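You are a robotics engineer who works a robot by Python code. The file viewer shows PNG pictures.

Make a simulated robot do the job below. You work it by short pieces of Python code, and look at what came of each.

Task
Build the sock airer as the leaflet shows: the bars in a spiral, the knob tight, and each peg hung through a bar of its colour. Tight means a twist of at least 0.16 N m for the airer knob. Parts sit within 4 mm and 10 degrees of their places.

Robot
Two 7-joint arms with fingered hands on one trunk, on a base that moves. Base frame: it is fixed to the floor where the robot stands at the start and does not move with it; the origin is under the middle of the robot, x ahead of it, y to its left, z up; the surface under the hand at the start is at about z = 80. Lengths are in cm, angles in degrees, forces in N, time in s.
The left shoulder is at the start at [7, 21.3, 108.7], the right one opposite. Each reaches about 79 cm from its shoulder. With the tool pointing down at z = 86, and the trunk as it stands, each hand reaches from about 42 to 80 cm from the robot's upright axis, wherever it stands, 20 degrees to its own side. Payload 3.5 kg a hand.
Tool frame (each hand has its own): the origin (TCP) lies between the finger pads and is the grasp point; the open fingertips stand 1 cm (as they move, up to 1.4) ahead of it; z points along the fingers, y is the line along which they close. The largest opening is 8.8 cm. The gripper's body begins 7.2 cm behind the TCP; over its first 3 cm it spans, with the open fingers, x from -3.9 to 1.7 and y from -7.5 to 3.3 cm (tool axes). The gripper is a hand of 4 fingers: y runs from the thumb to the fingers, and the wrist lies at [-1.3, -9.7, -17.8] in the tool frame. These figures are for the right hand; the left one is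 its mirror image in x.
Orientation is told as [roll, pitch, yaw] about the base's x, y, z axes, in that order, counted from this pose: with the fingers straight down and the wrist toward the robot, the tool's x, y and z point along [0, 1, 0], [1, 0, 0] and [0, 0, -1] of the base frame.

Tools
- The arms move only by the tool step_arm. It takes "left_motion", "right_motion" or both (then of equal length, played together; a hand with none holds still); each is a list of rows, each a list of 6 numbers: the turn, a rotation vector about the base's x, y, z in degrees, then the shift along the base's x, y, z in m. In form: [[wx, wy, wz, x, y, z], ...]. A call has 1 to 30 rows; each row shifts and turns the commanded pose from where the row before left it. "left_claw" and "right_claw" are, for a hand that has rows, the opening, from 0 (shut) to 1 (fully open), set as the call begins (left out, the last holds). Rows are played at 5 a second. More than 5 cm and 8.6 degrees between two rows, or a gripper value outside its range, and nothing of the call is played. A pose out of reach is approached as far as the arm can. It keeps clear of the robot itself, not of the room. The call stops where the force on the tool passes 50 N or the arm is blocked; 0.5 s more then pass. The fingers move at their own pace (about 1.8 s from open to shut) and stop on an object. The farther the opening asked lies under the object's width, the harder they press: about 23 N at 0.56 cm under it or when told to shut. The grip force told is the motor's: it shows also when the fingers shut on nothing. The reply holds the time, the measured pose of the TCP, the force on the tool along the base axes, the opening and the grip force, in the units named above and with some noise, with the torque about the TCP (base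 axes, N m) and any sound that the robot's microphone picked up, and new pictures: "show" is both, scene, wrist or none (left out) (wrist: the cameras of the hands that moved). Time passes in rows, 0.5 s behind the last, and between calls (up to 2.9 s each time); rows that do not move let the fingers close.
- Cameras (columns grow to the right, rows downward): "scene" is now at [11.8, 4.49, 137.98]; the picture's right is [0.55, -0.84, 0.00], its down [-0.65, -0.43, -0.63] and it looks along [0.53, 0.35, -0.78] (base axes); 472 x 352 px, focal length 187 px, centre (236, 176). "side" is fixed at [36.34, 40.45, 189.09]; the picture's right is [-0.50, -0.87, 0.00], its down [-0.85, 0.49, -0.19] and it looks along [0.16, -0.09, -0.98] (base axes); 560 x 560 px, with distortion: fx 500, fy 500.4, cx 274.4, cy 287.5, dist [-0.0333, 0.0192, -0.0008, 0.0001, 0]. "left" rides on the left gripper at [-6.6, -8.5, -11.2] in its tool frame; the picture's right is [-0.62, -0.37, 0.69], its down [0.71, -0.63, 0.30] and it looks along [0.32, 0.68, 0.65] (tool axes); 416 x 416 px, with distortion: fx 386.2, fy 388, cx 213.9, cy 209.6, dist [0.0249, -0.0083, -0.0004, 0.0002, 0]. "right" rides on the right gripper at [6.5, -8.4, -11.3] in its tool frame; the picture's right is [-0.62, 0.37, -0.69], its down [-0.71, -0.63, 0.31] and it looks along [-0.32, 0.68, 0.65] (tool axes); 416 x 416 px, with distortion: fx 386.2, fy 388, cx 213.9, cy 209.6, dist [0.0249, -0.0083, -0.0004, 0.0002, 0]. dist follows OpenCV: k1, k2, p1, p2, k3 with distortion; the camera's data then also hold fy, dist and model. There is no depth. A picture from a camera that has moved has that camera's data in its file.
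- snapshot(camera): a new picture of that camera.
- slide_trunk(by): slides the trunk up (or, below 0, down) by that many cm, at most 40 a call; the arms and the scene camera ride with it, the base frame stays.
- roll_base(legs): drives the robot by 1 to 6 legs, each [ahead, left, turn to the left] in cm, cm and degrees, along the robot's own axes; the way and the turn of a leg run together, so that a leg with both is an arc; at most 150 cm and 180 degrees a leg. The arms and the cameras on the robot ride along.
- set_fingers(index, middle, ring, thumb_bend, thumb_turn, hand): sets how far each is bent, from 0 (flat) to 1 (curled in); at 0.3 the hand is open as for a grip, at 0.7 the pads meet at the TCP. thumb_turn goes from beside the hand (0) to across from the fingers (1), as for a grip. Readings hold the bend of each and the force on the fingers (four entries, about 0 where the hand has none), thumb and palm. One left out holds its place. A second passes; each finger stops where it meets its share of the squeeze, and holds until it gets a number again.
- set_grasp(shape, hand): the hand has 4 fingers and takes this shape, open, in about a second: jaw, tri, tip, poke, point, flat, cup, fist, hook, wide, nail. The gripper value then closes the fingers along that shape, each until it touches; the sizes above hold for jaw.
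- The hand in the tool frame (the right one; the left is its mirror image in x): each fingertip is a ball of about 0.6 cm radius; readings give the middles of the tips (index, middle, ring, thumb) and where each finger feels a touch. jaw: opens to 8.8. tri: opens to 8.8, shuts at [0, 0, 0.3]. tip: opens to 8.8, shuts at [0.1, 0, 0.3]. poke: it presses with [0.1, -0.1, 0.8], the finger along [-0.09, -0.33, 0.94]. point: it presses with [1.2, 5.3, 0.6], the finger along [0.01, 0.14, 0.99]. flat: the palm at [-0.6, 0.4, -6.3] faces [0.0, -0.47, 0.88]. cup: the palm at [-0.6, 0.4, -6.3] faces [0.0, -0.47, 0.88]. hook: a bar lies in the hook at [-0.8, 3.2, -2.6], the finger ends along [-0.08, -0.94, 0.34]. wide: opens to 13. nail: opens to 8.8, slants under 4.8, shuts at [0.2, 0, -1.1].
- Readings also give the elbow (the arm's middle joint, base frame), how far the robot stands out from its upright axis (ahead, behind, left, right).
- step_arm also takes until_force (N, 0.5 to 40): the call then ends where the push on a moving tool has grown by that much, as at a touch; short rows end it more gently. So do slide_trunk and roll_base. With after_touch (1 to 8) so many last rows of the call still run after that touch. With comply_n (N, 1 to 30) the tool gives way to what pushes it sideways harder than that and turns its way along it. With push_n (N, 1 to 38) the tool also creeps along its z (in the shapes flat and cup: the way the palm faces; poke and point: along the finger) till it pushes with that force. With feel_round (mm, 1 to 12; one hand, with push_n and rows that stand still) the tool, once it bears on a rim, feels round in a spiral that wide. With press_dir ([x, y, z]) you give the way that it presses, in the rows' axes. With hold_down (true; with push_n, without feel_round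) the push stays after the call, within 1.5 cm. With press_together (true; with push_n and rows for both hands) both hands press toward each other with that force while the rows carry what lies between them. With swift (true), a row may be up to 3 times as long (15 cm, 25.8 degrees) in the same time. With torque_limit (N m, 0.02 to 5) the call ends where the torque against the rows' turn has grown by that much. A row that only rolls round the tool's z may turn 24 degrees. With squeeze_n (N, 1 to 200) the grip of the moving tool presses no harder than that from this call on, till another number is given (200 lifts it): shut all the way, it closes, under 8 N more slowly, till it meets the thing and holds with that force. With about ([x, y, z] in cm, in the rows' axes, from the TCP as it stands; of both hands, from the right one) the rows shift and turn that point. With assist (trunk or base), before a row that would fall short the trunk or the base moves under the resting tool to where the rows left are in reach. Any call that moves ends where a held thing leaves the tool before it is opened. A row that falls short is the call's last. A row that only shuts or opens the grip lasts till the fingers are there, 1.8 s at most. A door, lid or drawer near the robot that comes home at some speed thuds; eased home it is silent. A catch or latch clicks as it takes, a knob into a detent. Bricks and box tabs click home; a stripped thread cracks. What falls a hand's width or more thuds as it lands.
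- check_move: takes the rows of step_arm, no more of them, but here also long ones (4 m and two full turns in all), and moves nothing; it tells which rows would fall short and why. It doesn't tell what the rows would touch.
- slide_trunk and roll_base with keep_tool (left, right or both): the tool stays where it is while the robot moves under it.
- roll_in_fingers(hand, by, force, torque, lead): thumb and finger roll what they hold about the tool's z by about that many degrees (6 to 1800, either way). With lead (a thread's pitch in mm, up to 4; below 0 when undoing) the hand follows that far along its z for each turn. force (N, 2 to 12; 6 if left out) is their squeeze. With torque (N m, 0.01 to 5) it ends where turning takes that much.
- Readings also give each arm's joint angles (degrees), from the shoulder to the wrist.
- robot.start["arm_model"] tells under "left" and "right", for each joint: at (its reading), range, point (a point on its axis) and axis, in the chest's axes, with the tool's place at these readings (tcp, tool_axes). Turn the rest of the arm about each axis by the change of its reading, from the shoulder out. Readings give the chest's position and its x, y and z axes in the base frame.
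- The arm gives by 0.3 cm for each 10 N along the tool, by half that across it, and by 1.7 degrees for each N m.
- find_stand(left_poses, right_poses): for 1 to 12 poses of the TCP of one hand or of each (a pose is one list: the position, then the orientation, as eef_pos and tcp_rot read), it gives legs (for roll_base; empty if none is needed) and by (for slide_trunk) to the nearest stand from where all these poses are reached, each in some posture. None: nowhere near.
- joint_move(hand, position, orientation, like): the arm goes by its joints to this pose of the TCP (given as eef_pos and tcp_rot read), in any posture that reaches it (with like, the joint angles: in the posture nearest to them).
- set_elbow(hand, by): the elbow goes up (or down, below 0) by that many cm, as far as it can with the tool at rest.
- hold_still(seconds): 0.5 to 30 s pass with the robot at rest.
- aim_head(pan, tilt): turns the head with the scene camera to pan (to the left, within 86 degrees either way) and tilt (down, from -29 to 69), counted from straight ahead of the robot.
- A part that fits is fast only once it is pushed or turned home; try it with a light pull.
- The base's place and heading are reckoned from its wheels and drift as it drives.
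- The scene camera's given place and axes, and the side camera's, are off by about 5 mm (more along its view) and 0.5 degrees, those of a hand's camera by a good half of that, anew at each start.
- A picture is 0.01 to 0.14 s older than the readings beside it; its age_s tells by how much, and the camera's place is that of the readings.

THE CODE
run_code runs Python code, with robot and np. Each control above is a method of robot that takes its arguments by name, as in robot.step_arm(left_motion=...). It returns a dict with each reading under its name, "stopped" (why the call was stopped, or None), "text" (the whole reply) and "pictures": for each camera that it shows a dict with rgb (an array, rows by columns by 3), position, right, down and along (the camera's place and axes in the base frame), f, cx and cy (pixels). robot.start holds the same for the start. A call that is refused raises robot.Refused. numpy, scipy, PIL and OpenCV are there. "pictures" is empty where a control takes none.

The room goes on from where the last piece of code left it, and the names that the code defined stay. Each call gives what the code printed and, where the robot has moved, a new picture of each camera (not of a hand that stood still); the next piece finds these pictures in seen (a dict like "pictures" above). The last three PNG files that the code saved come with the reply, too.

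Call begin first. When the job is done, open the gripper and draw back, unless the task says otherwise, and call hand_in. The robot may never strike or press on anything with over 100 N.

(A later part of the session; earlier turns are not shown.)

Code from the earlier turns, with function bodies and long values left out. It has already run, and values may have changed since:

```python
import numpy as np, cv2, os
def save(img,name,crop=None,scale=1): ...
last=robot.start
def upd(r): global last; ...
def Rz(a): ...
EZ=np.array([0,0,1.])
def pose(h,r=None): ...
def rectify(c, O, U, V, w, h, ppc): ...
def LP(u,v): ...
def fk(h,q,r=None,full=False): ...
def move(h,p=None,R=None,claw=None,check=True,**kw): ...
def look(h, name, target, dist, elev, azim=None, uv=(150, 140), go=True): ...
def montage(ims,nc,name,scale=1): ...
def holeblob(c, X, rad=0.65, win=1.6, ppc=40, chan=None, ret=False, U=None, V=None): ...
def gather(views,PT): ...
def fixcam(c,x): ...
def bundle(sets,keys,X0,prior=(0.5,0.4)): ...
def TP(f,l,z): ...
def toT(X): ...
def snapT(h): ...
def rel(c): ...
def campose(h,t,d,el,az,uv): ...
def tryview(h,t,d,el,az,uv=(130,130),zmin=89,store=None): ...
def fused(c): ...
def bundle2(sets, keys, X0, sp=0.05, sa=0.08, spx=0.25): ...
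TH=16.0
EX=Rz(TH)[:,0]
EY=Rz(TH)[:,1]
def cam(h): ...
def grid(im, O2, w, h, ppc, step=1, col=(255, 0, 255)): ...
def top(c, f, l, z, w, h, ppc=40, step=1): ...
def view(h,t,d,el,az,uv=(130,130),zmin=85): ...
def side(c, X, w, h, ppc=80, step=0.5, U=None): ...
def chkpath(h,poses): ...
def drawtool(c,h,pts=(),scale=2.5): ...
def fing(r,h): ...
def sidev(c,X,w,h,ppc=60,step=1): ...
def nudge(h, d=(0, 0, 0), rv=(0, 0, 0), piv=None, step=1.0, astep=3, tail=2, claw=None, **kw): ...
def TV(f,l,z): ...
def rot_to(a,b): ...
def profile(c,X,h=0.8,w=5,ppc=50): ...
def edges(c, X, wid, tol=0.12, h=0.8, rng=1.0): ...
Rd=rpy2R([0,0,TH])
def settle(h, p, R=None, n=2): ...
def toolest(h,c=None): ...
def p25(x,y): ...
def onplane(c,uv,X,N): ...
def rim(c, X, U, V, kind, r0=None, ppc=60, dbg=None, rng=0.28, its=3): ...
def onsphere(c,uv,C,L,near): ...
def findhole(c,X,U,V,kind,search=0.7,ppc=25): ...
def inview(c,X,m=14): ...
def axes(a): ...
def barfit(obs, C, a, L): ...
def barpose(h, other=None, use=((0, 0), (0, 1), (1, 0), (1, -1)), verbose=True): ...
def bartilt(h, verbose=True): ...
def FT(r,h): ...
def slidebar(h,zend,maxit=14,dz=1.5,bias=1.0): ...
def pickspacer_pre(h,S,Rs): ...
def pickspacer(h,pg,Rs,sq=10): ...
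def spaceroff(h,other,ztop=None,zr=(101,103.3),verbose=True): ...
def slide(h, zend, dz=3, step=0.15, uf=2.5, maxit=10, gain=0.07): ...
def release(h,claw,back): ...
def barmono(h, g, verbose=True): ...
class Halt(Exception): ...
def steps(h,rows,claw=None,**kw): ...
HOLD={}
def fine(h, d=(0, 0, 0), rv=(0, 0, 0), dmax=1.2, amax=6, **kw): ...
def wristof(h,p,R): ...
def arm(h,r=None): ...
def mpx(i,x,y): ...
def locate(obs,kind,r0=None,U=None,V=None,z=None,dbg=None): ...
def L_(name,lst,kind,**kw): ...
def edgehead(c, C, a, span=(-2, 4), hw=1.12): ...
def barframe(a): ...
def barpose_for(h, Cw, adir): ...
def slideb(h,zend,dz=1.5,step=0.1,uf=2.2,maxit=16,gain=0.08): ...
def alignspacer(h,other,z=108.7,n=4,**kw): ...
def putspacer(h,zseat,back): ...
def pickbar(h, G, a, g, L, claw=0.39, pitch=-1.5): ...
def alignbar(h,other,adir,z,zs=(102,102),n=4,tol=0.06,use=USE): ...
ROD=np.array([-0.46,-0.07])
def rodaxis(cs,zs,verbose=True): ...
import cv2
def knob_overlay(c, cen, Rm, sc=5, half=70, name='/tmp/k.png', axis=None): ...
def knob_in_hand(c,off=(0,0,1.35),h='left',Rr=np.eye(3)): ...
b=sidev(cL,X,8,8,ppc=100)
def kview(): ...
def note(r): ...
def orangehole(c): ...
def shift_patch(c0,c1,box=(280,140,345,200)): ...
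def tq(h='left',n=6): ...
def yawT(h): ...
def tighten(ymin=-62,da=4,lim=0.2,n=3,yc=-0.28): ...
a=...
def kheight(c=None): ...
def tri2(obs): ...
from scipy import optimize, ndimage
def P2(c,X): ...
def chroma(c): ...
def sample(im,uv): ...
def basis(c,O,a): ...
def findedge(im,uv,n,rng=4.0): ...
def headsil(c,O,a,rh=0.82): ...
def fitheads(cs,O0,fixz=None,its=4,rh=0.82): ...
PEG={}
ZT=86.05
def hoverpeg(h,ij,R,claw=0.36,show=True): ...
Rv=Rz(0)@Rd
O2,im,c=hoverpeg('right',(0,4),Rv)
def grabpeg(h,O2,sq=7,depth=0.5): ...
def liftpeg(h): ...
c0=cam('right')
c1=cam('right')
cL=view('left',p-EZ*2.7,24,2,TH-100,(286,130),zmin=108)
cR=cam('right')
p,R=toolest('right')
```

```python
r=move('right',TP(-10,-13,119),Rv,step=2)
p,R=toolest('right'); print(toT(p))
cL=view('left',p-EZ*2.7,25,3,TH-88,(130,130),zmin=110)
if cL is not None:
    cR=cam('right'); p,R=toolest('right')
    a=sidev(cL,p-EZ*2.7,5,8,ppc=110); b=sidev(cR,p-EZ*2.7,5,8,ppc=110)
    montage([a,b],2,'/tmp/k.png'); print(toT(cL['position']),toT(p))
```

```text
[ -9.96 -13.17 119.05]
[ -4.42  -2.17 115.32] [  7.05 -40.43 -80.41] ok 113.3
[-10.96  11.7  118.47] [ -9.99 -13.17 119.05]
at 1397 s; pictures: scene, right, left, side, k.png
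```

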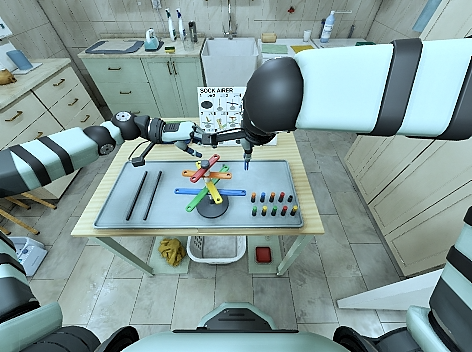

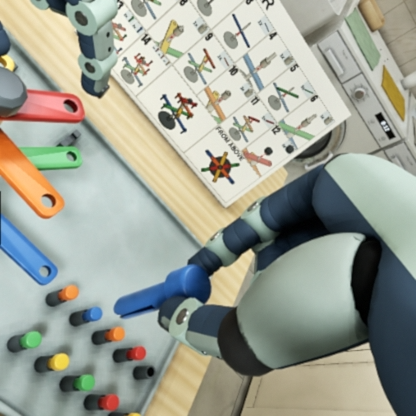

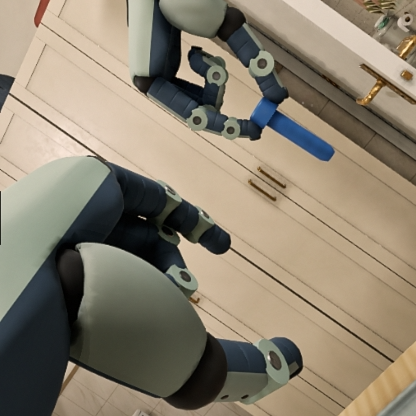

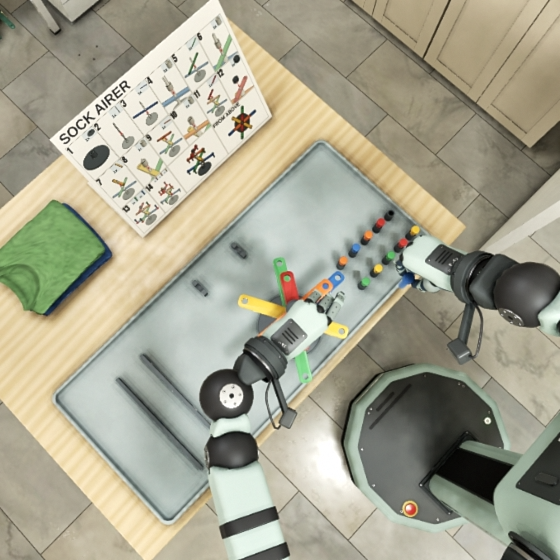

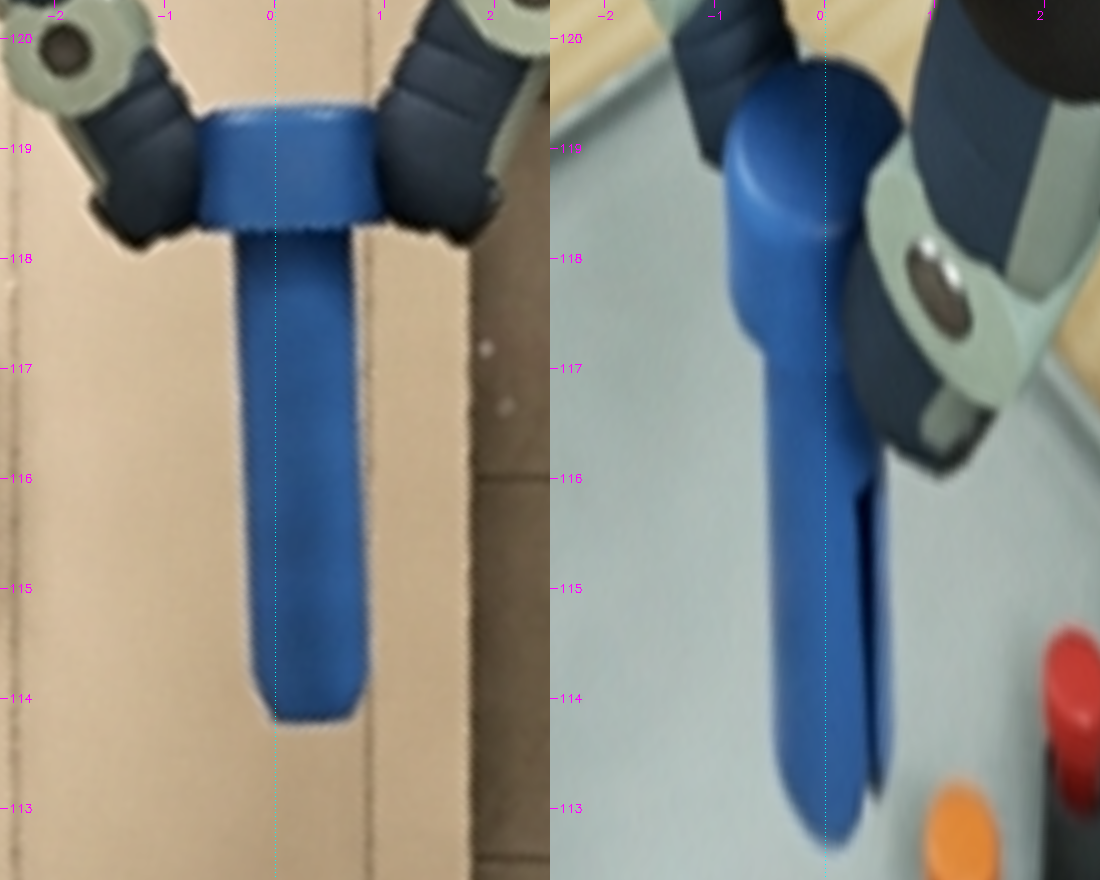

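```python
HUE={'blue':(216,18),'green':(132,28),'yellow':(46,9),'orange':(22,9),'red':(356,14)}
def Pp(c,X): return P2(c,X)
def tipmodel(T,a):
    u=np.cross(a,[1.,0,0]); u/=np.linalg.norm(u); v=np.cross(a,u); t=np.radians(np.arange(0,360,7.5))
    ring=np.outer(np.cos(t),u)+np.outer(np.sin(t),v)
    return np.vstack([T+0.36*ring,T+a*0.42+0.53*ring,T+a*1.3+0.53*ring])
def fittip(h,col,c=None,zt=5.28,smin=0.45):
    c=c or cam(h); p,R=toolest(h)
    Hd=p+R@np.array([0.0,-0.15,0.25]); T=p+R@np.array([0,-0.25,zt])
    S=4; q=Pp(c,T)[0]; x0,y0=int(q[0])-45,int(q[1])-45
    crop=cv2.resize(c['rgb'][y0:y0+90,x0:x0+90],None,fx=S,fy=S,interpolation=cv2.INTER_CUBIC)
    hsv=cv2.cvtColor(crop.astype(np.float32)/255,cv2.COLOR_RGB2HSV)
    dh=np.abs((hsv[...,0]-HUE[col][0]+180)%360-180)
    ch=(crop.max(-1).astype(float)-crop.min(-1))*(dh<HUE[col][1])*(hsv[...,1]>smin*0.6)
    yy,xx=np.mgrid[:90*S,:90*S]; U=(xx+0.5)/S-0.5+x0; V=(yy+0.5)/S-0.5+y0
    for it in range(3):
        a=Hd-T; a/=np.linalg.norm(a)
        q=Pp(c,T)[0]; q1=Pp(c,T+a*1.3)[0]; e=(q-q1)/np.linalg.norm(q-q1); n=np.array([-e[1],e[0]])
        al=(U-q1[0])*e[0]+(V-q1[1])*e[1]; ac=(U-q1[0])*n[0]+(V-q1[1])*n[1]; L=np.linalg.norm(q-q1)
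        mg=[12,5,3][it]
        roi=(al>0)&(al<L+7+mg)&(np.abs(ac)<11+mg)
        core=(al>0)&(al<L)&(np.abs(ac)<7)
        lev=np.percentile(ch[core],70)
        m=((ch>0.45*lev)&roi).astype(np.uint8); m=cv2.morphologyEx(m,cv2.MORPH_OPEN,np.ones((3,3),np.uint8))
        pts=np.stack([U[m>0],V[m>0]],1)
        th=np.radians(np.arange(-90,91,10)); N=np.outer(np.cos(th),e)+np.outer(np.sin(th),n)
        ho=(pts@N.T).max(0); M=Pp(c,tipmodel(T,a)); hm=(M@N.T).max(0)
        J=np.stack([Pp(c,T+0.05*R[:,k])[0]-q for k in (0,1)],1)/0.05
        A=N@J; b=ho-hm
        x=optimize.least_squares(lambda x:A@x-b,np.zeros(2),loss='soft_l1',f_scale=0.4).x
        T=T+R[:,:2]@x
    res=b-A@x
    a=Hd-T; a/=np.linalg.norm(a)
    im=cv2.resize(crop,None,fx=1.5,fy=1.5,interpolation=cv2.INTER_CUBIC)
    hull=cv2.convexHull((((Pp(c,tipmodel(T,a))-[x0,y0])+0.5)*S*1.5).astype(np.int32))
    cv2.polylines(im,[hull],True,(255,0,255),1)
    return R.T@(T-p),np.round([res.mean(),res.std()],2),im
def holeguess(col,sgn):
    dirs={'blue':(87.6,13.0,89.97),'green':(147.6,11.2,93.55),'yellow':(27.6,9.4,97.15),'orange':(87.6,7.6,100.75),'red':(147.6,5.8,104.3)}
    ph,rr,z=dirs[col]; ph=np.radians(ph)
    return TP(ROD[0]+sgn*rr*np.cos(ph),ROD[1]+sgn*rr*np.sin(ph),z)   # sgn +1: left end
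r=move('left',TP(-10,26,116),Rz(-20)@Rd,step=3,astep=6)
tl,res,im0=fittip('right','blue'); print(tl,res)
Hg=holeguess('blue',-1)
Rb=Rz(0)@Rd
r=move('right',Hg+TV(-3,-3,20),Rb,step=2)
r=move('right',Hg+EZ*2.5-Rb@tl,Rb,step=1.5,until_force=4,tail=4)
c=cam('right'); tl2,res,im1=fittip('right','blue',c); print(tl2,res)
dbg=[]
o=rim(c,Hg,EX,EY,'round',0.6); print(o, toT(o[0]))
im2=cv2.resize(np.array(top(c,toT(Hg)[0],toT(Hg)[1],Hg[2],6,6,ppc=90)),(540,540))
montage([im0,im1,im2],3,'/tmp/k.png')
```

```text
[ 0.05 -0.38  5.28] [-0.12  0.26]
[ 1.46 -1.99  5.28] [0.92 2.86]
(array([48.55, 18.35, 89.97]), np.float64(0.6103403915221812), np.float64(0.0), np.float64(0.0070409707395942545)) [ -1.15 -13.11  89.97]
at 1408 s; pictures: scene, right, left, side, k.png
```

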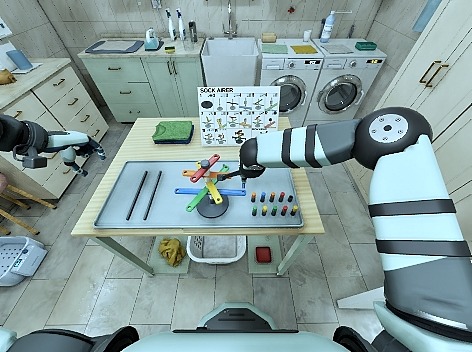

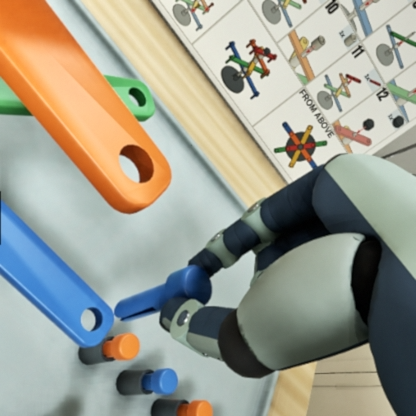

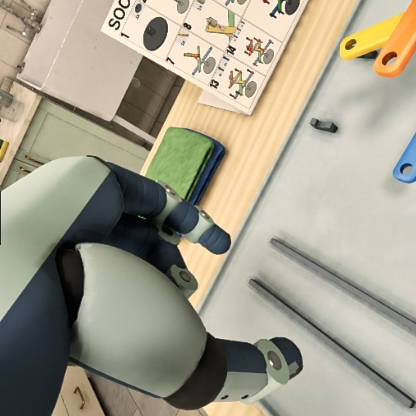

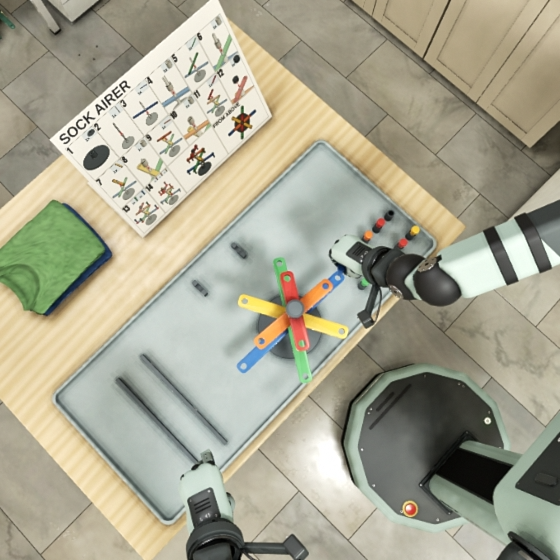

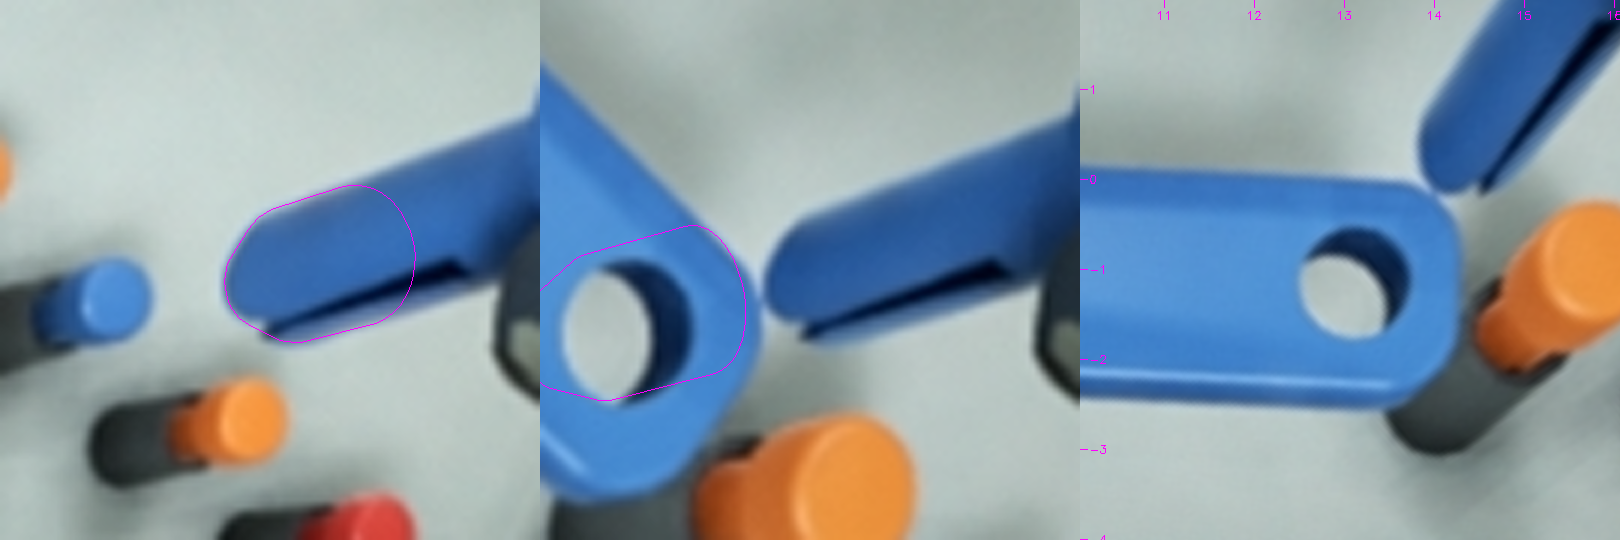

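```python
def aim(h,tl,Hm):
    p,R=toolest(h); T=p+R@tl; d=Hm-T
    return d
def crop_tip(h,c=None,S=6):
    c=c or cam(h); p,R=toolest(h); q=Pp(c,p+R@np.array([0,-0.25,5.28]))[0]; x0,y0=int(q[0])-45,int(q[1])-45
    return cv2.resize(c['rgb'][y0:y0+90,x0:x0+90],None,fx=S,fy=S,interpolation=cv2.INTER_CUBIC)
def descend(h,dist,step=0.1,uf=2.0):
    # returns how far it went and the force
    z0=pose(h)[0][2]; n=int(round(dist/step))
    r=robot.step_arm(**{h+'_motion':[[0,0,0,0,0,-step/100]]*n},until_force=uf); upd(r)
    nt=[l for l in note(r) if 'joints allow' not in l]
    r=robot.hold_still(seconds=0.6); upd(r)
    went=z0-pose(h)[0][2]; F=FT(r,h)
    print('  went',round(went,2),'of',dist,'F',F,nt,'gap',r[h+'_finger_gap'])
    return went,F
Hm=o[0]; h='right'
d=aim(h,tl,Hm); print(d)
r=fine(h,d-EZ*d[2],dmax=0.6,tail=1)
r=nudge(h,EZ*(d[2]+0.35),step=0.4,until_force=2.5,tail=4)
d=aim(h,tl,Hm); print(d@EX,d@EY,d[2])
if np.hypot(d[0],d[1])>0.07: r=fine(h,(d-EZ*d[2])*0.8,dmax=0.4,tail=3)
ims=[crop_tip(h)]
went,F=descend(h,1.2)
ims.append(crop_tip(h))
montage(ims,2,'/tmp/k.png')
```

```text
[-0.14  0.02 -2.64]
-0.033537428450293914 -0.011060760186204114 -0.4200883445107024
  went 1.18 of 1.2 F [-0.12 -0.32  0.04] [] gap 1.21
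at 1414 s; pictures: scene, right, side, k.png
```

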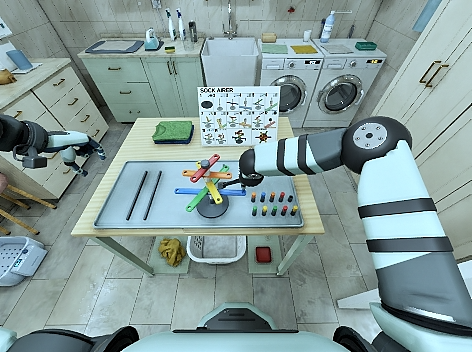

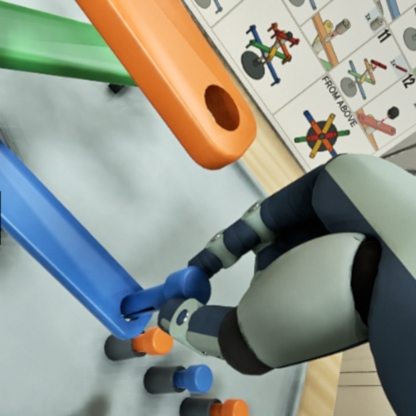

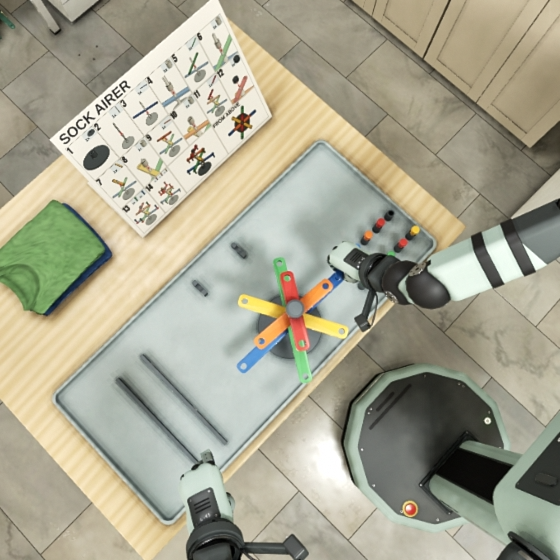

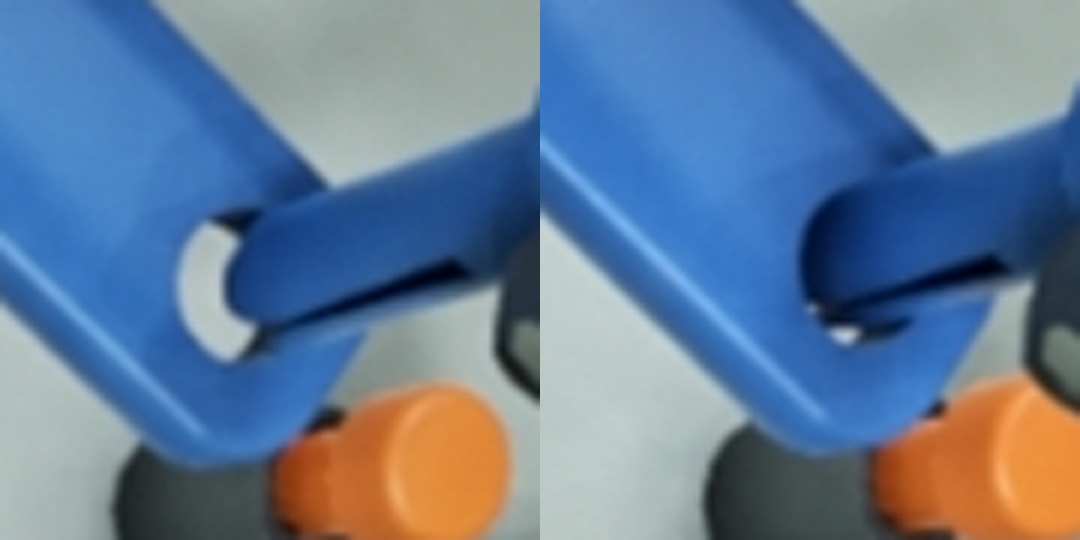

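```python
def feed(h,tl,Hm):
    p,R=toolest(h)
    dz=Hm[2]+1.22-p[2]; assert -4.2<dz<-2,dz
    lat=R@np.array([tl[0]-0.0,tl[1]+0.15,0])*(-dz/5.0); lat[2]=0
    r=nudge(h,lat+EZ*dz,step=0.2,until_force=2.5,tail=3)
    print('  fed',[l for l in note(r) if 'joints allow' not in l],'above',round(toolest(h)[0][2]-Hm[2],2),'F',FT(r,h)); 
    return toolest(h)[0][2]-Hm[2]
def letgo(h,claw=0.33):
    HOLD[h]=None
    r=steps(h,[[0]*6]*6,claw=claw); print('  open',[l for l in note(r) if 'joints allow' not in l],r[h+'_finger_gap'])
    r=nudge(h,EZ*2.5,step=0.6,tail=2)
    return r
ab=feed(h,tl,Hm)
ims=[cam(h)['rgb'][200:400,60:260]]
if ab<1.45:
    letgo(h); c=cam(h); ims.append(c['rgb'][200:400,60:260])
    print(toT(fitheads([c],Hm+EZ*1.1,fixz=True,rh=0.8)[0]))
montage(ims,2,'/tmp/k.png',4)
```

```text
fed [] above 1.28 F [ 0.1   0.07 -0.15]
  open [] 2.82
[ -1.04 -13.13  91.07]
at 1422 s; pictures: scene, right, side, k.png
```

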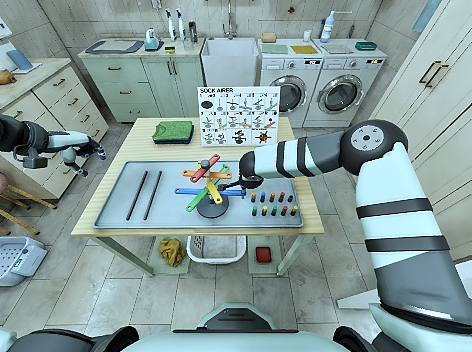

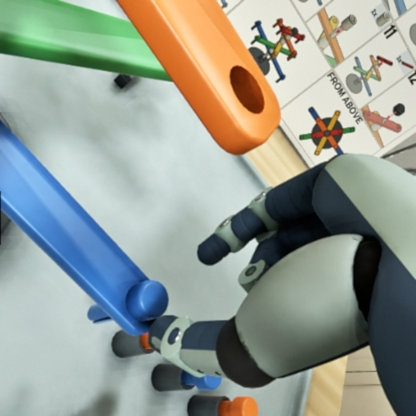

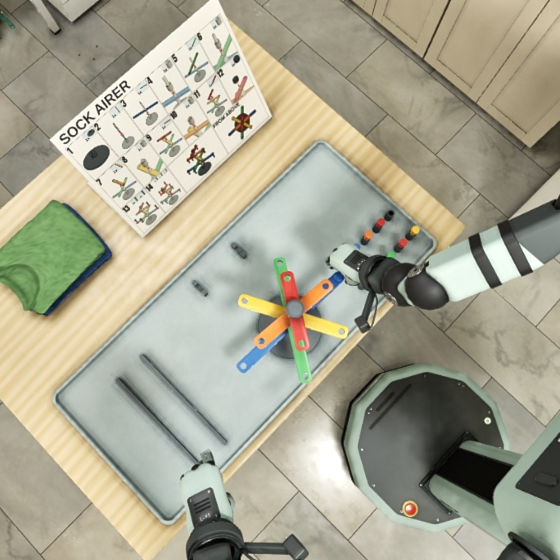

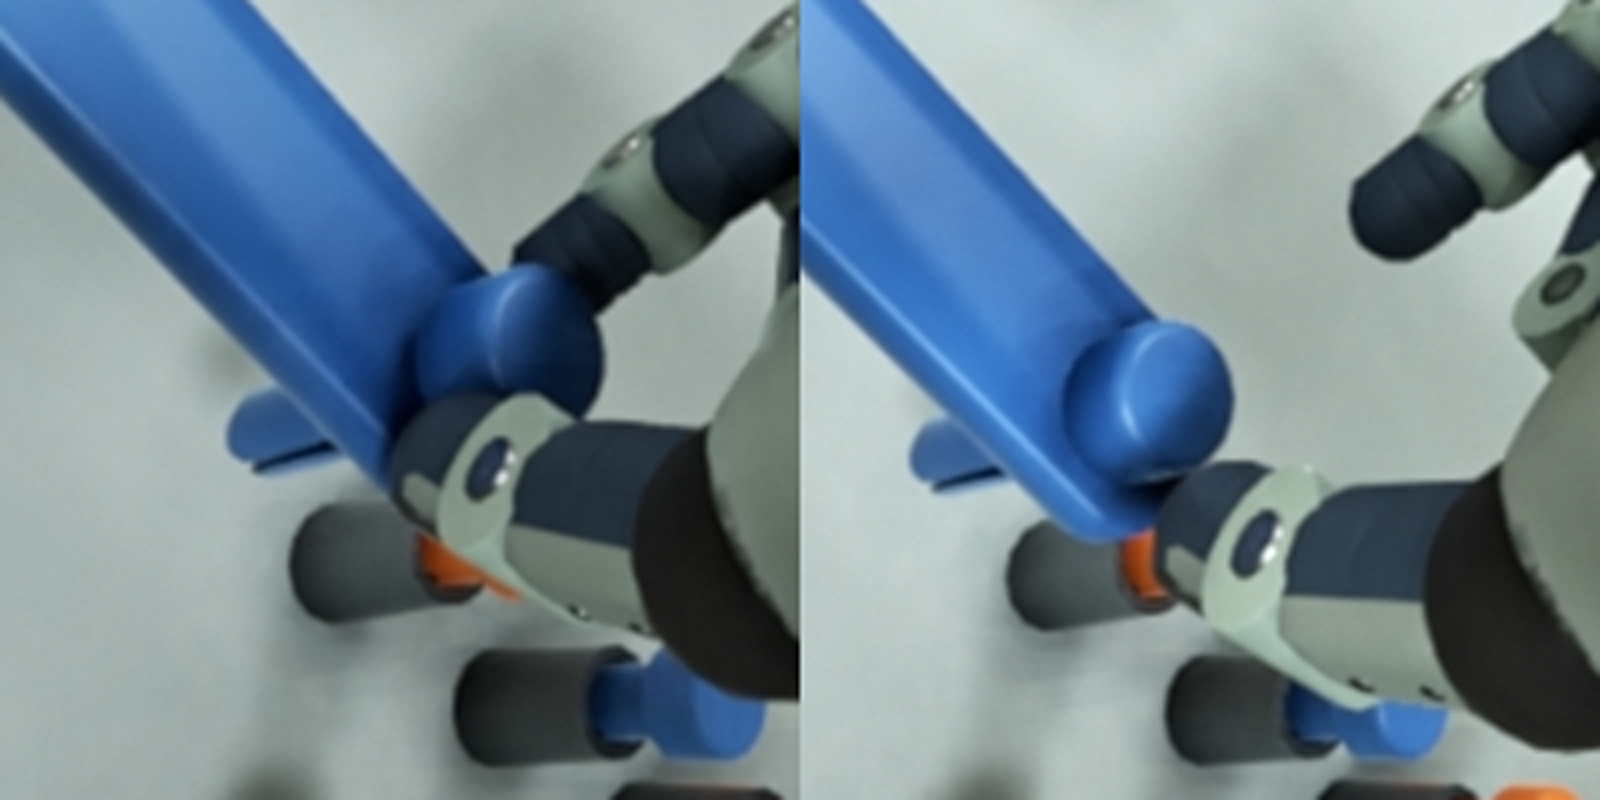

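```python
r=nudge('right',TV(-2,-5,3),step=1.5)
O2,im,c=hoverpeg('right',(1,0),Rz(-8)@Rd)
if np.linalg.norm(O2-PEG[1,0])<0.35:
    r=grabpeg('right',O2); r=liftpeg('right')
    r=nudge('right',TV(-1,-4,8),step=1.5,tail=3)
    tl,res,im0=fittip('right','green'); print(tl,res)
    montage([cv2.resize(np.array(im),(540,540)),im0],2,'/tmp/k.png')
else: save(im,'/tmp/k.png')
```

```text
peg [ -5.57 -17.78  86.05] res 0.54 tool [ -5.53 -17.93  87.93] cmd [ -5.57 -17.87  85.83]
tips [[0.07, 0.97, 0.4], [-0.72, -0.19, -4.84], [-2.16, -0.45, -5.52], [-0.01, -1.39, 0.36]] ff [7.5, 0.1, 0.1, 0.0, 7.4, 0.0] gap 0.93 gf 7.6 {'right_touch': [[0.0, 0.7, 0.41], None, None, [0.15, -1.02, 0.27]]}
F [0.03 0.   0.06] tool [ -5.44 -17.8   85.77]
tips [[0.07, 0.97, 0.4], [-0.72, -0.19, -4.84], [-2.16, -0.45, -5.52], [0.1, -1.39, 0.37]] ff [7.6, 0.0, 0.0, 0.1, 7.5, 0.0] gap 0.93 gf 6.9 {'right_touch': [[-0.05, 0.65, 0.37], None, None, [0.12, -1.01, 0.3]]}
[ 0.15 -0.17  5.28] [-0.18  0.35]
at 1439 s; pictures: scene, right, side, k.png
```

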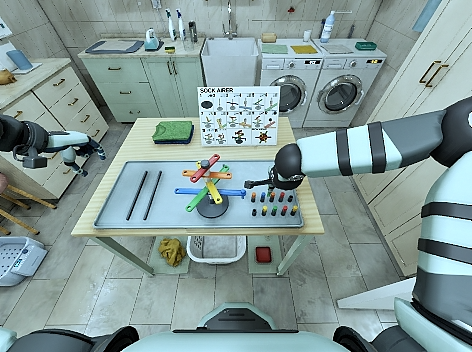

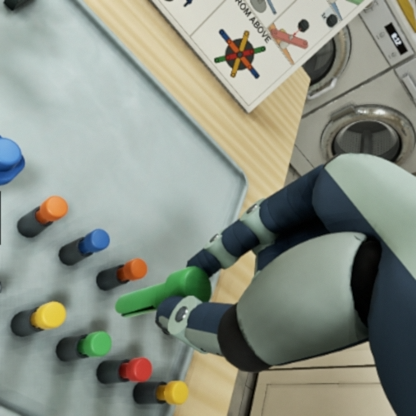

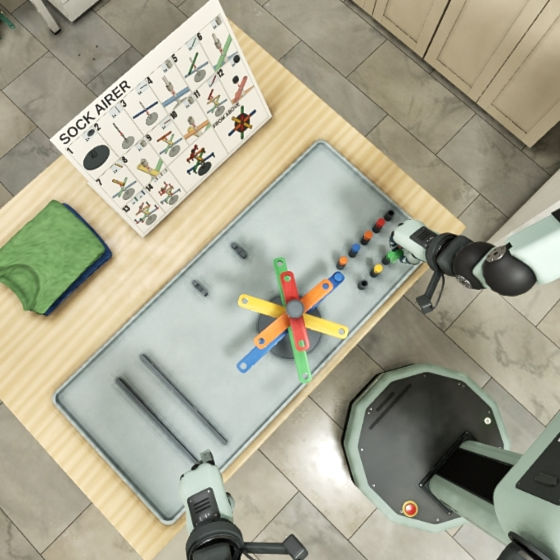

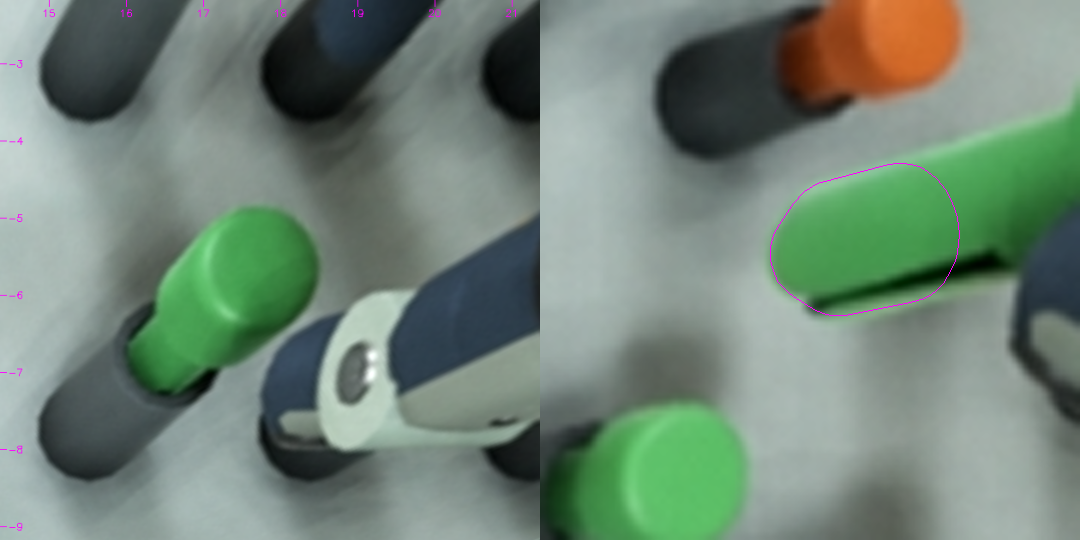

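```python
def outward(Hg):
    v=Hg-TP(ROD[0],ROD[1],Hg[2]); v[2]=0; return v/np.linalg.norm(v)
def overhole(h,col,sgn,Rb,tl,up=2.6):
    Hg=holeguess(col,sgn)
    r=move(h,Hg+outward(Hg)*3.5+EZ*(up+1.5)-Rb@tl,Rb,step=2,astep=6,until_force=6)
    r=move(h,Hg+EZ*up-Rb@tl,Rb,step=1.0,until_force=4,tail=4)
    c=cam(h)
    o=rim(c,Hg,EX,EY,'round',0.6); print('hole',np.round(toT(o[0]),2),'guess',np.round(toT(Hg),2),'r',round(o[1],3),'rms',round(o[3],3))
    im=np.array(top(c,toT(Hg)[0],toT(Hg)[1],Hg[2],6,6,ppc=90)).copy()
    d=o[0]-Hg; cv2.circle(im,(int(270-90*(d@EY)),int(270-90*(d@EX))),int(90*o[1]),(255,0,255),1)
    ok=np.linalg.norm(d)<0.5 and 0.54<o[1]<0.68 and o[3]<0.03
    return o[0],ok,im,c
def tipoverlay(h,tl,c=None,S=6):
    c=c or cam(h); p,R=toolest(h); q=Pp(c,p+R@np.array([0,-0.25,5.28]))[0]; x0,y0=int(q[0])-45,int(q[1])-45
    im=cv2.resize(c['rgb'][y0:y0+90,x0:x0+90],None,fx=S,fy=S,interpolation=cv2.INTER_CUBIC)
    T=p+R@tl; a=p+R@np.array([0,-0.15,0.25])-T; a/=np.linalg.norm(a)
    hull=cv2.convexHull((((Pp(c,tipmodel(T,a))-[x0,y0])+0.5)*S).astype(np.int32)); cv2.polylines(im,[hull],True,(255,0,255),1)
    return im
h='right'
Rb=Rz(57.6)@Rd
print(chkpath(h,[(TP(4,-20,106),Rz(40)@Rd),(holeguess('green',-1)+EZ*8,Rb),(holeguess('green',-1)+EZ*1.2,Rb)]))
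r=move(h,TP(4,-20,106),Rz(40)@Rd,step=2,astep=6)
Hm,ok,im,c=overhole(h,'green',-1,Rb,tl)
montage([im,tipoverlay(h,tl,c)],2,'/tmp/k.png'); print(ok)
```

```text
every row is in reach
right fingertips at the last pose, as now bent (base frame): [[56.5, 28.9, 94.4], [57.0, 27.5, 99.7], [58.2, 26.9, 100.3], [55.8, 26.6, 94.5]]
hole [ 8.87 -6.35 93.55] guess [ 9.   -6.07 93.55] r 0.611 rms 0.01
True
at 1450 s; pictures: scene, right, side, k.png
```

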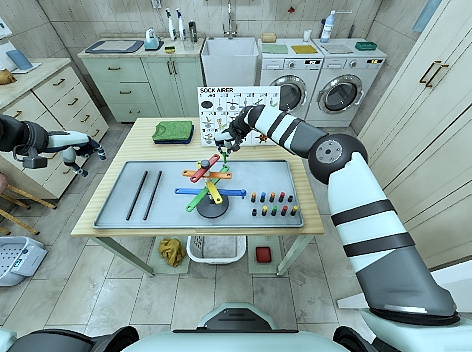

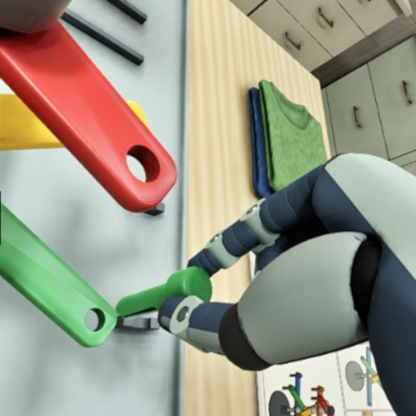

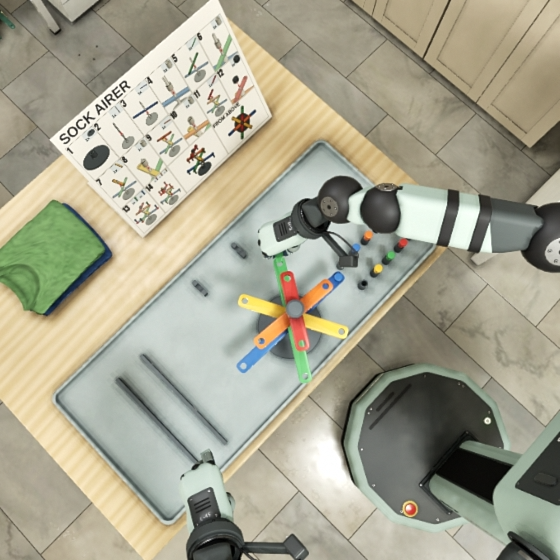

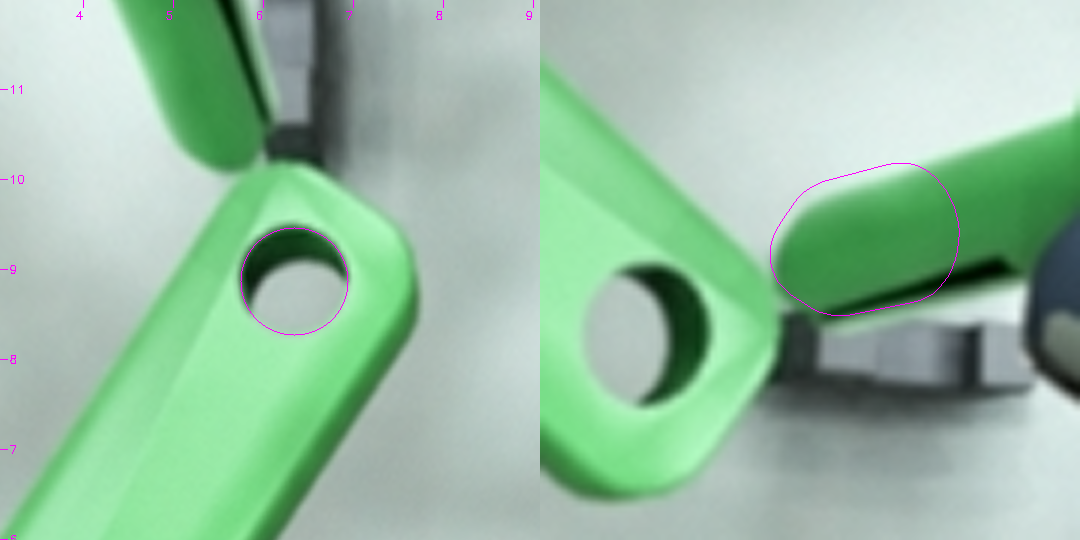

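```python
def both(h,col,Hg):
    c=cam(h)
    tl,res,im0=fittip(h,col,c)
    o=rim(c,Hg,EX,EY,'round',0.6); print('tip',np.round(tl,2),res,'hole',np.round(toT(o[0]),2),'r',round(o[1],3),'rms',round(o[3],3))
    im=np.array(top(c,toT(Hg)[0],toT(Hg)[1],Hg[2],6,6,ppc=90)).copy()
    d=o[0]-Hg; cv2.circle(im,(int(270-90*(d@EY)),int(270-90*(d@EX))),int(90*o[1]),(255,0,255),1)
    ok=np.linalg.norm(d)<0.55 and 0.54<o[1]<0.68 and o[3]<0.03 and abs(res[0])<0.6 and res[1]<0.6 and np.hypot(tl[0],tl[1]+0.15)<0.6
    return tl,o[0],ok,[im0,im]
def enter(h,tl,Hm):
    d=aim(h,tl,Hm); assert -5.5<d[2]<-1.5,d
    r=fine(h,d-EZ*d[2],dmax=0.8,tail=1)
    r=nudge(h,EZ*(d[2]+0.4),step=0.4,until_force=2.5,tail=4)
    d=aim(h,tl,Hm); print('  off',np.round([d@EX,d@EY,d[2]],2))
    if np.hypot(d[0],d[1])>0.07: r=fine(h,(d-EZ*d[2])*0.8,dmax=0.4,tail=3)
    ims=[tipoverlay(h,tl)]
    went,F=descend(h,1.2)
    ims.append(tipoverlay(h,tl))
    return went,F,ims
r=nudge(h,EZ*1.8,step=0.6,tail=4)
tl,Hm,ok,ims=both(h,'green',Hm)
if ok:
    went,F,i2=enter(h,tl,Hm); ims+=i2
montage(ims,4,'/tmp/k.png',0.8)
```

```text
tip [ 0.05 -0.22  5.28] [-0.35  0.52] hole [ 8.85 -6.32 93.55] r 0.604 rms 0.009
  off [ 0.19  0.06 -0.46]
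  went 1.36 of 1.2 F [ 0.25  0.04 -0.18] [] gap 0.89
at 1460 s; pictures: scene, right, side, k.png
```

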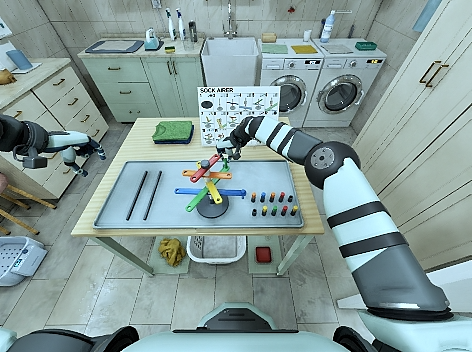

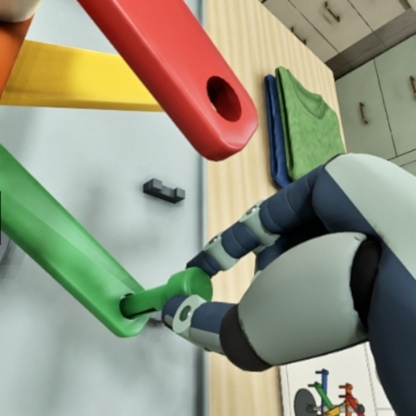

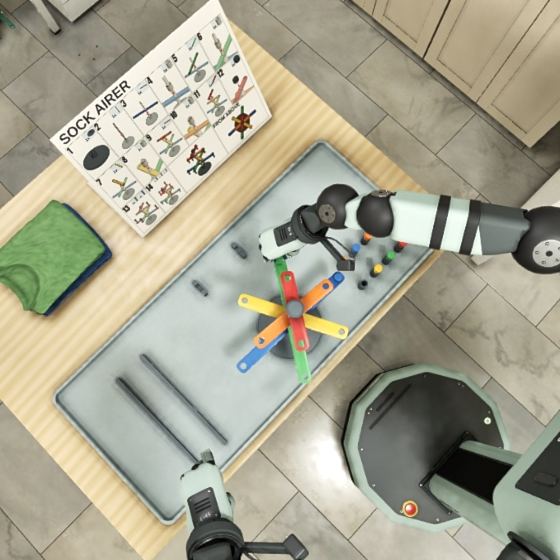

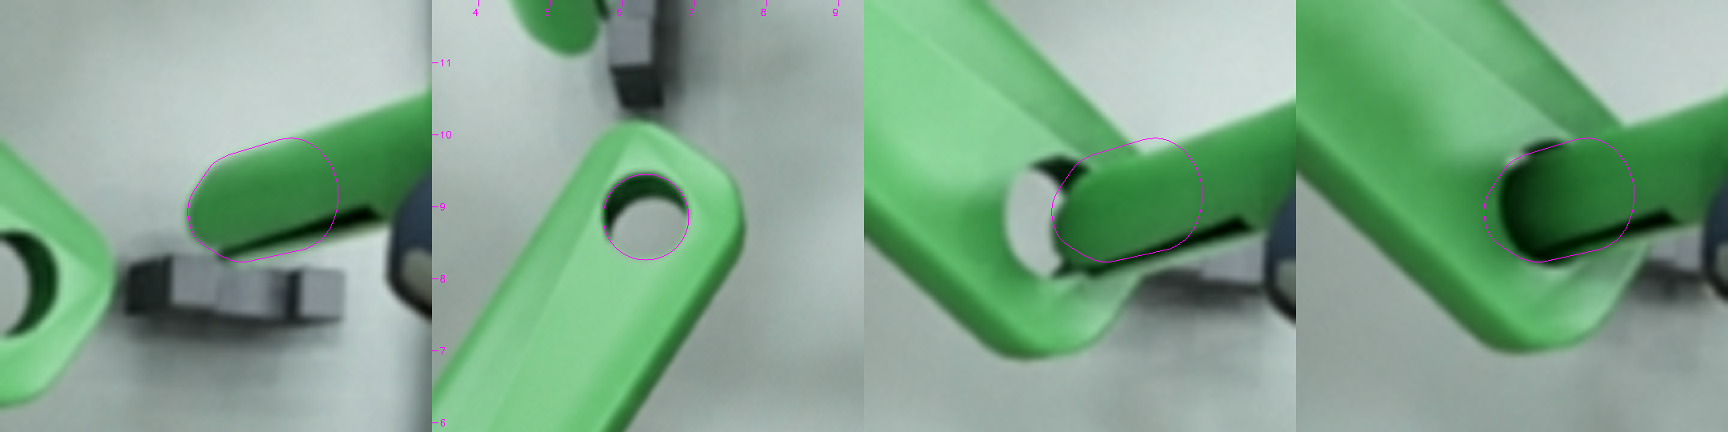

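```python
ab=feed(h,tl,Hm)
ims=[cam(h)['rgb'][200:400,60:260]]
if ab<1.45:
    letgo(h); c=cam(h); ims.append(c['rgb'][200:400,60:260])
    r=nudge(h,outward(Hm)*4+EZ*6,step=1.5)
    r=move(h,TP(2,-42,108),Rz(45)@Rd,step=3,astep=6)
montage(ims,2,'/tmp/k.png',3)
for ij in [(1,2),(0,1),(1,1),(0,2),(1,3),(0,3)]:
    for y in (0,-20,-40):
        print(ij,y,chkpath('left',[(TP(-14,0,114),Rz(y)@Rd),(PEG[ij]+EZ*14,Rz(y)@Rd),(PEG[ij],Rz(y)@Rd)]).split('\n')[0][:150])
```

```text
fed [] above 1.27 F [ 0.11  0.05 -0.31]
  open [] 2.79
(1, 2) 0 left hand would fall short: row 5 (row 5: the arm would meet the robot's body; short by 2.3 cm and 0.0 degrees; another posture of the arm reaches the
(1, 2) -20 every row is in reach
(1, 2) -40 every row is in reach
(0, 1) 0 every row is in reach
(0, 1) -20 every row is in reach
(0, 1) -40 every row is in reach
(1, 1) 0 every row is in reach
(1, 1) -20 every row is in reach
(1, 1) -40 every row is in reach
(0, 2) 0 left hand would fall short: row 5 (row 5: the arm would meet the robot's body; short by 4.9 cm and 0.0 degrees; the last pose is in reach with the tru
(0, 2) -20 every row is in reach
(0, 2) -40 every row is in reach
(1, 3) 0 left hand would fall short: row 5, 6 (row 5: the arm would meet the robot's body; short by 6.4 cm and 0.0 degrees; no clear posture reaches the last p
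(1, 3) -20 every row is in reach
(1, 3) -40 every row is in reach
(0, 3) 0 left hand would fall short: row 5, 6 (row 5: the arm would meet the robot's body; short by 7.0 cm and 0.0 degrees; no clear posture reaches the last p
(0, 3) -20 left hand would fall short: row 5, 6 (row 5: joint 2 at its end (1 is at the shoulder); short by 0.8 cm and 0.0 degrees; the last pose is in reach wit
(0, 3) -40 every row is in reach
at 1473 s; pictures: scene, right, side, k.png
```

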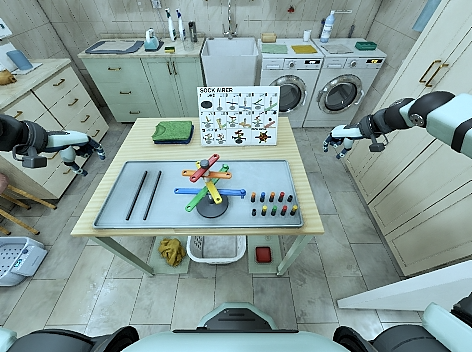

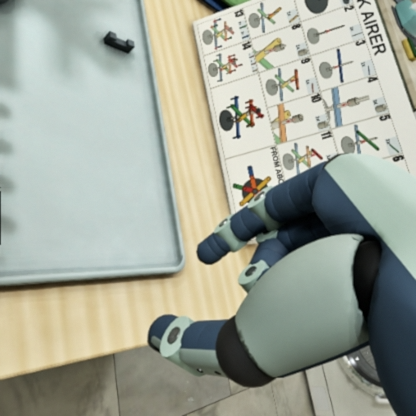

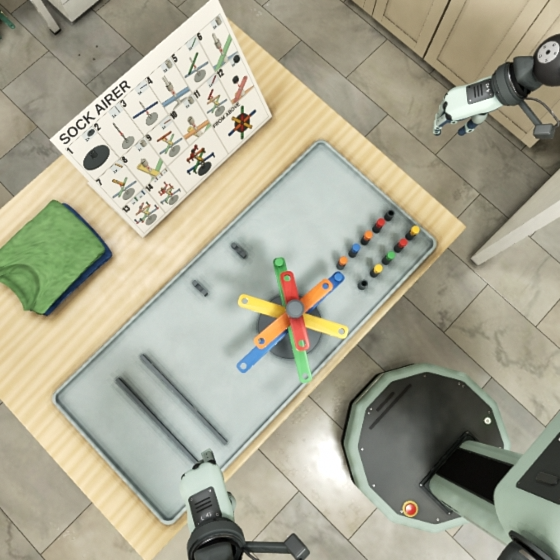

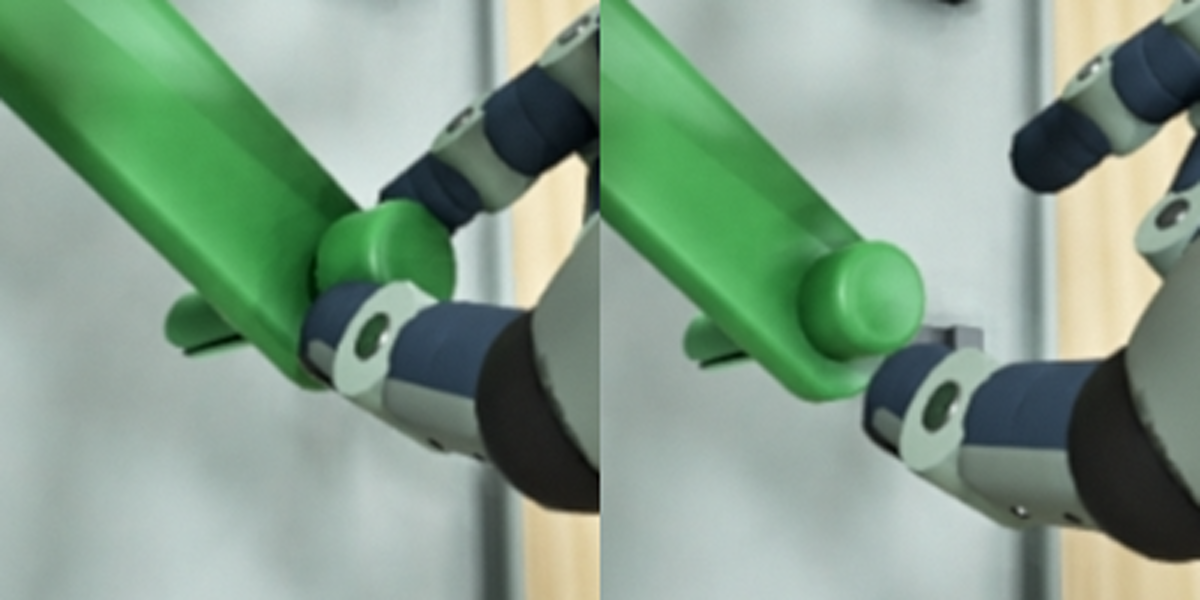

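```python
def airer_cloud():
    P=[]
    for col in HUE:
        a=holeguess(col,1); b=holeguess(col,-1); u=(a-b)/np.linalg.norm(a-b); n=np.cross(EZ,u)
        for t in np.arange(-1.1,np.linalg.norm(a-b)+1.11,0.55):
            for s in (-1.1,1.1): P.append(b+u*t+n*s)
        P+= [a+EZ*1.2,b+EZ*1.2]
    for t in np.radians(np.arange(0,360,45)): P.append(TP(ROD[0]+1.6*np.cos(t),ROD[1]+1.6*np.sin(t),106.7))
    return np.array(P)
AC=airer_cloud()
def segd(P,a,b):
    t=np.clip((P-a)@(b-a)/((b-a)@(b-a)),0,1); return np.linalg.norm(P-a-np.outer(t,b-a),axis=1).min()
def clear(h,p=None,R=None,el=None):
    if p is None: p,R=pose(h)
    w=wristof(h,p,R); el=np.array(last[h+'_elbow']) if el is None else el
    sx=1 if h=='right' else -1
    camp=p+R@np.array([7*sx,-9.5,-12.5])
    L=(AC-p)@R; L[:,0]*=sx
    lo=np.array([-3.9,-7.5,-10.9]); hi=np.array([2,5.5,-2.5])
    box=np.linalg.norm(np.maximum(np.maximum(lo-L,L-hi),0),axis=1).min()
    return dict(fore=round(segd(AC,w,el)-5,1),wrist=round(segd(AC,w,p+R@np.array([-1.3*sx,-4,-10]))-3.8,1),cam=round(np.linalg.norm(AC-camp,axis=1).min()-2.5,1),box=round(box,1))
h='left'; Rp=Rz(-25)@Rd
r=move(h,TP(-14,0,114),Rp,step=3,astep=6,claw=0.36); print(clear(h),toT(last['left_elbow']))
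r=move(h,PEG[1,2]+EZ*20+TV(-3,3,0),Rp,step=3); print(clear(h),toT(last['left_elbow']))
r=move(h,PEG[1,2]+EZ*12,Rp,step=2); print(clear(h),toT(last['left_elbow']))
print('at grip',clear(h,PEG[1,2],Rp,np.array(last['left_elbow'])-EZ*8))
```

```text
{'fore': np.float64(26.6), 'wrist': np.float64(18.4), 'cam': np.float64(27.2), 'box': np.float64(11.5)} [-34.67  28.37 140.22]
{'fore': np.float64(23.3), 'wrist': np.float64(17.7), 'cam': np.float64(27.9), 'box': np.float64(14.2)} [-25.15   4.9  137.67]
{'fore': np.float64(17.6), 'wrist': np.float64(13.7), 'cam': np.float64(24.2), 'box': np.float64(13.3)} [-23.5    0.71 131.86]
at grip {'fore': np.float64(11.2), 'wrist': np.float64(8.8), 'cam': np.float64(19.8), 'box': np.float64(8.2)}
at 1480 s; pictures: scene, left, side
```

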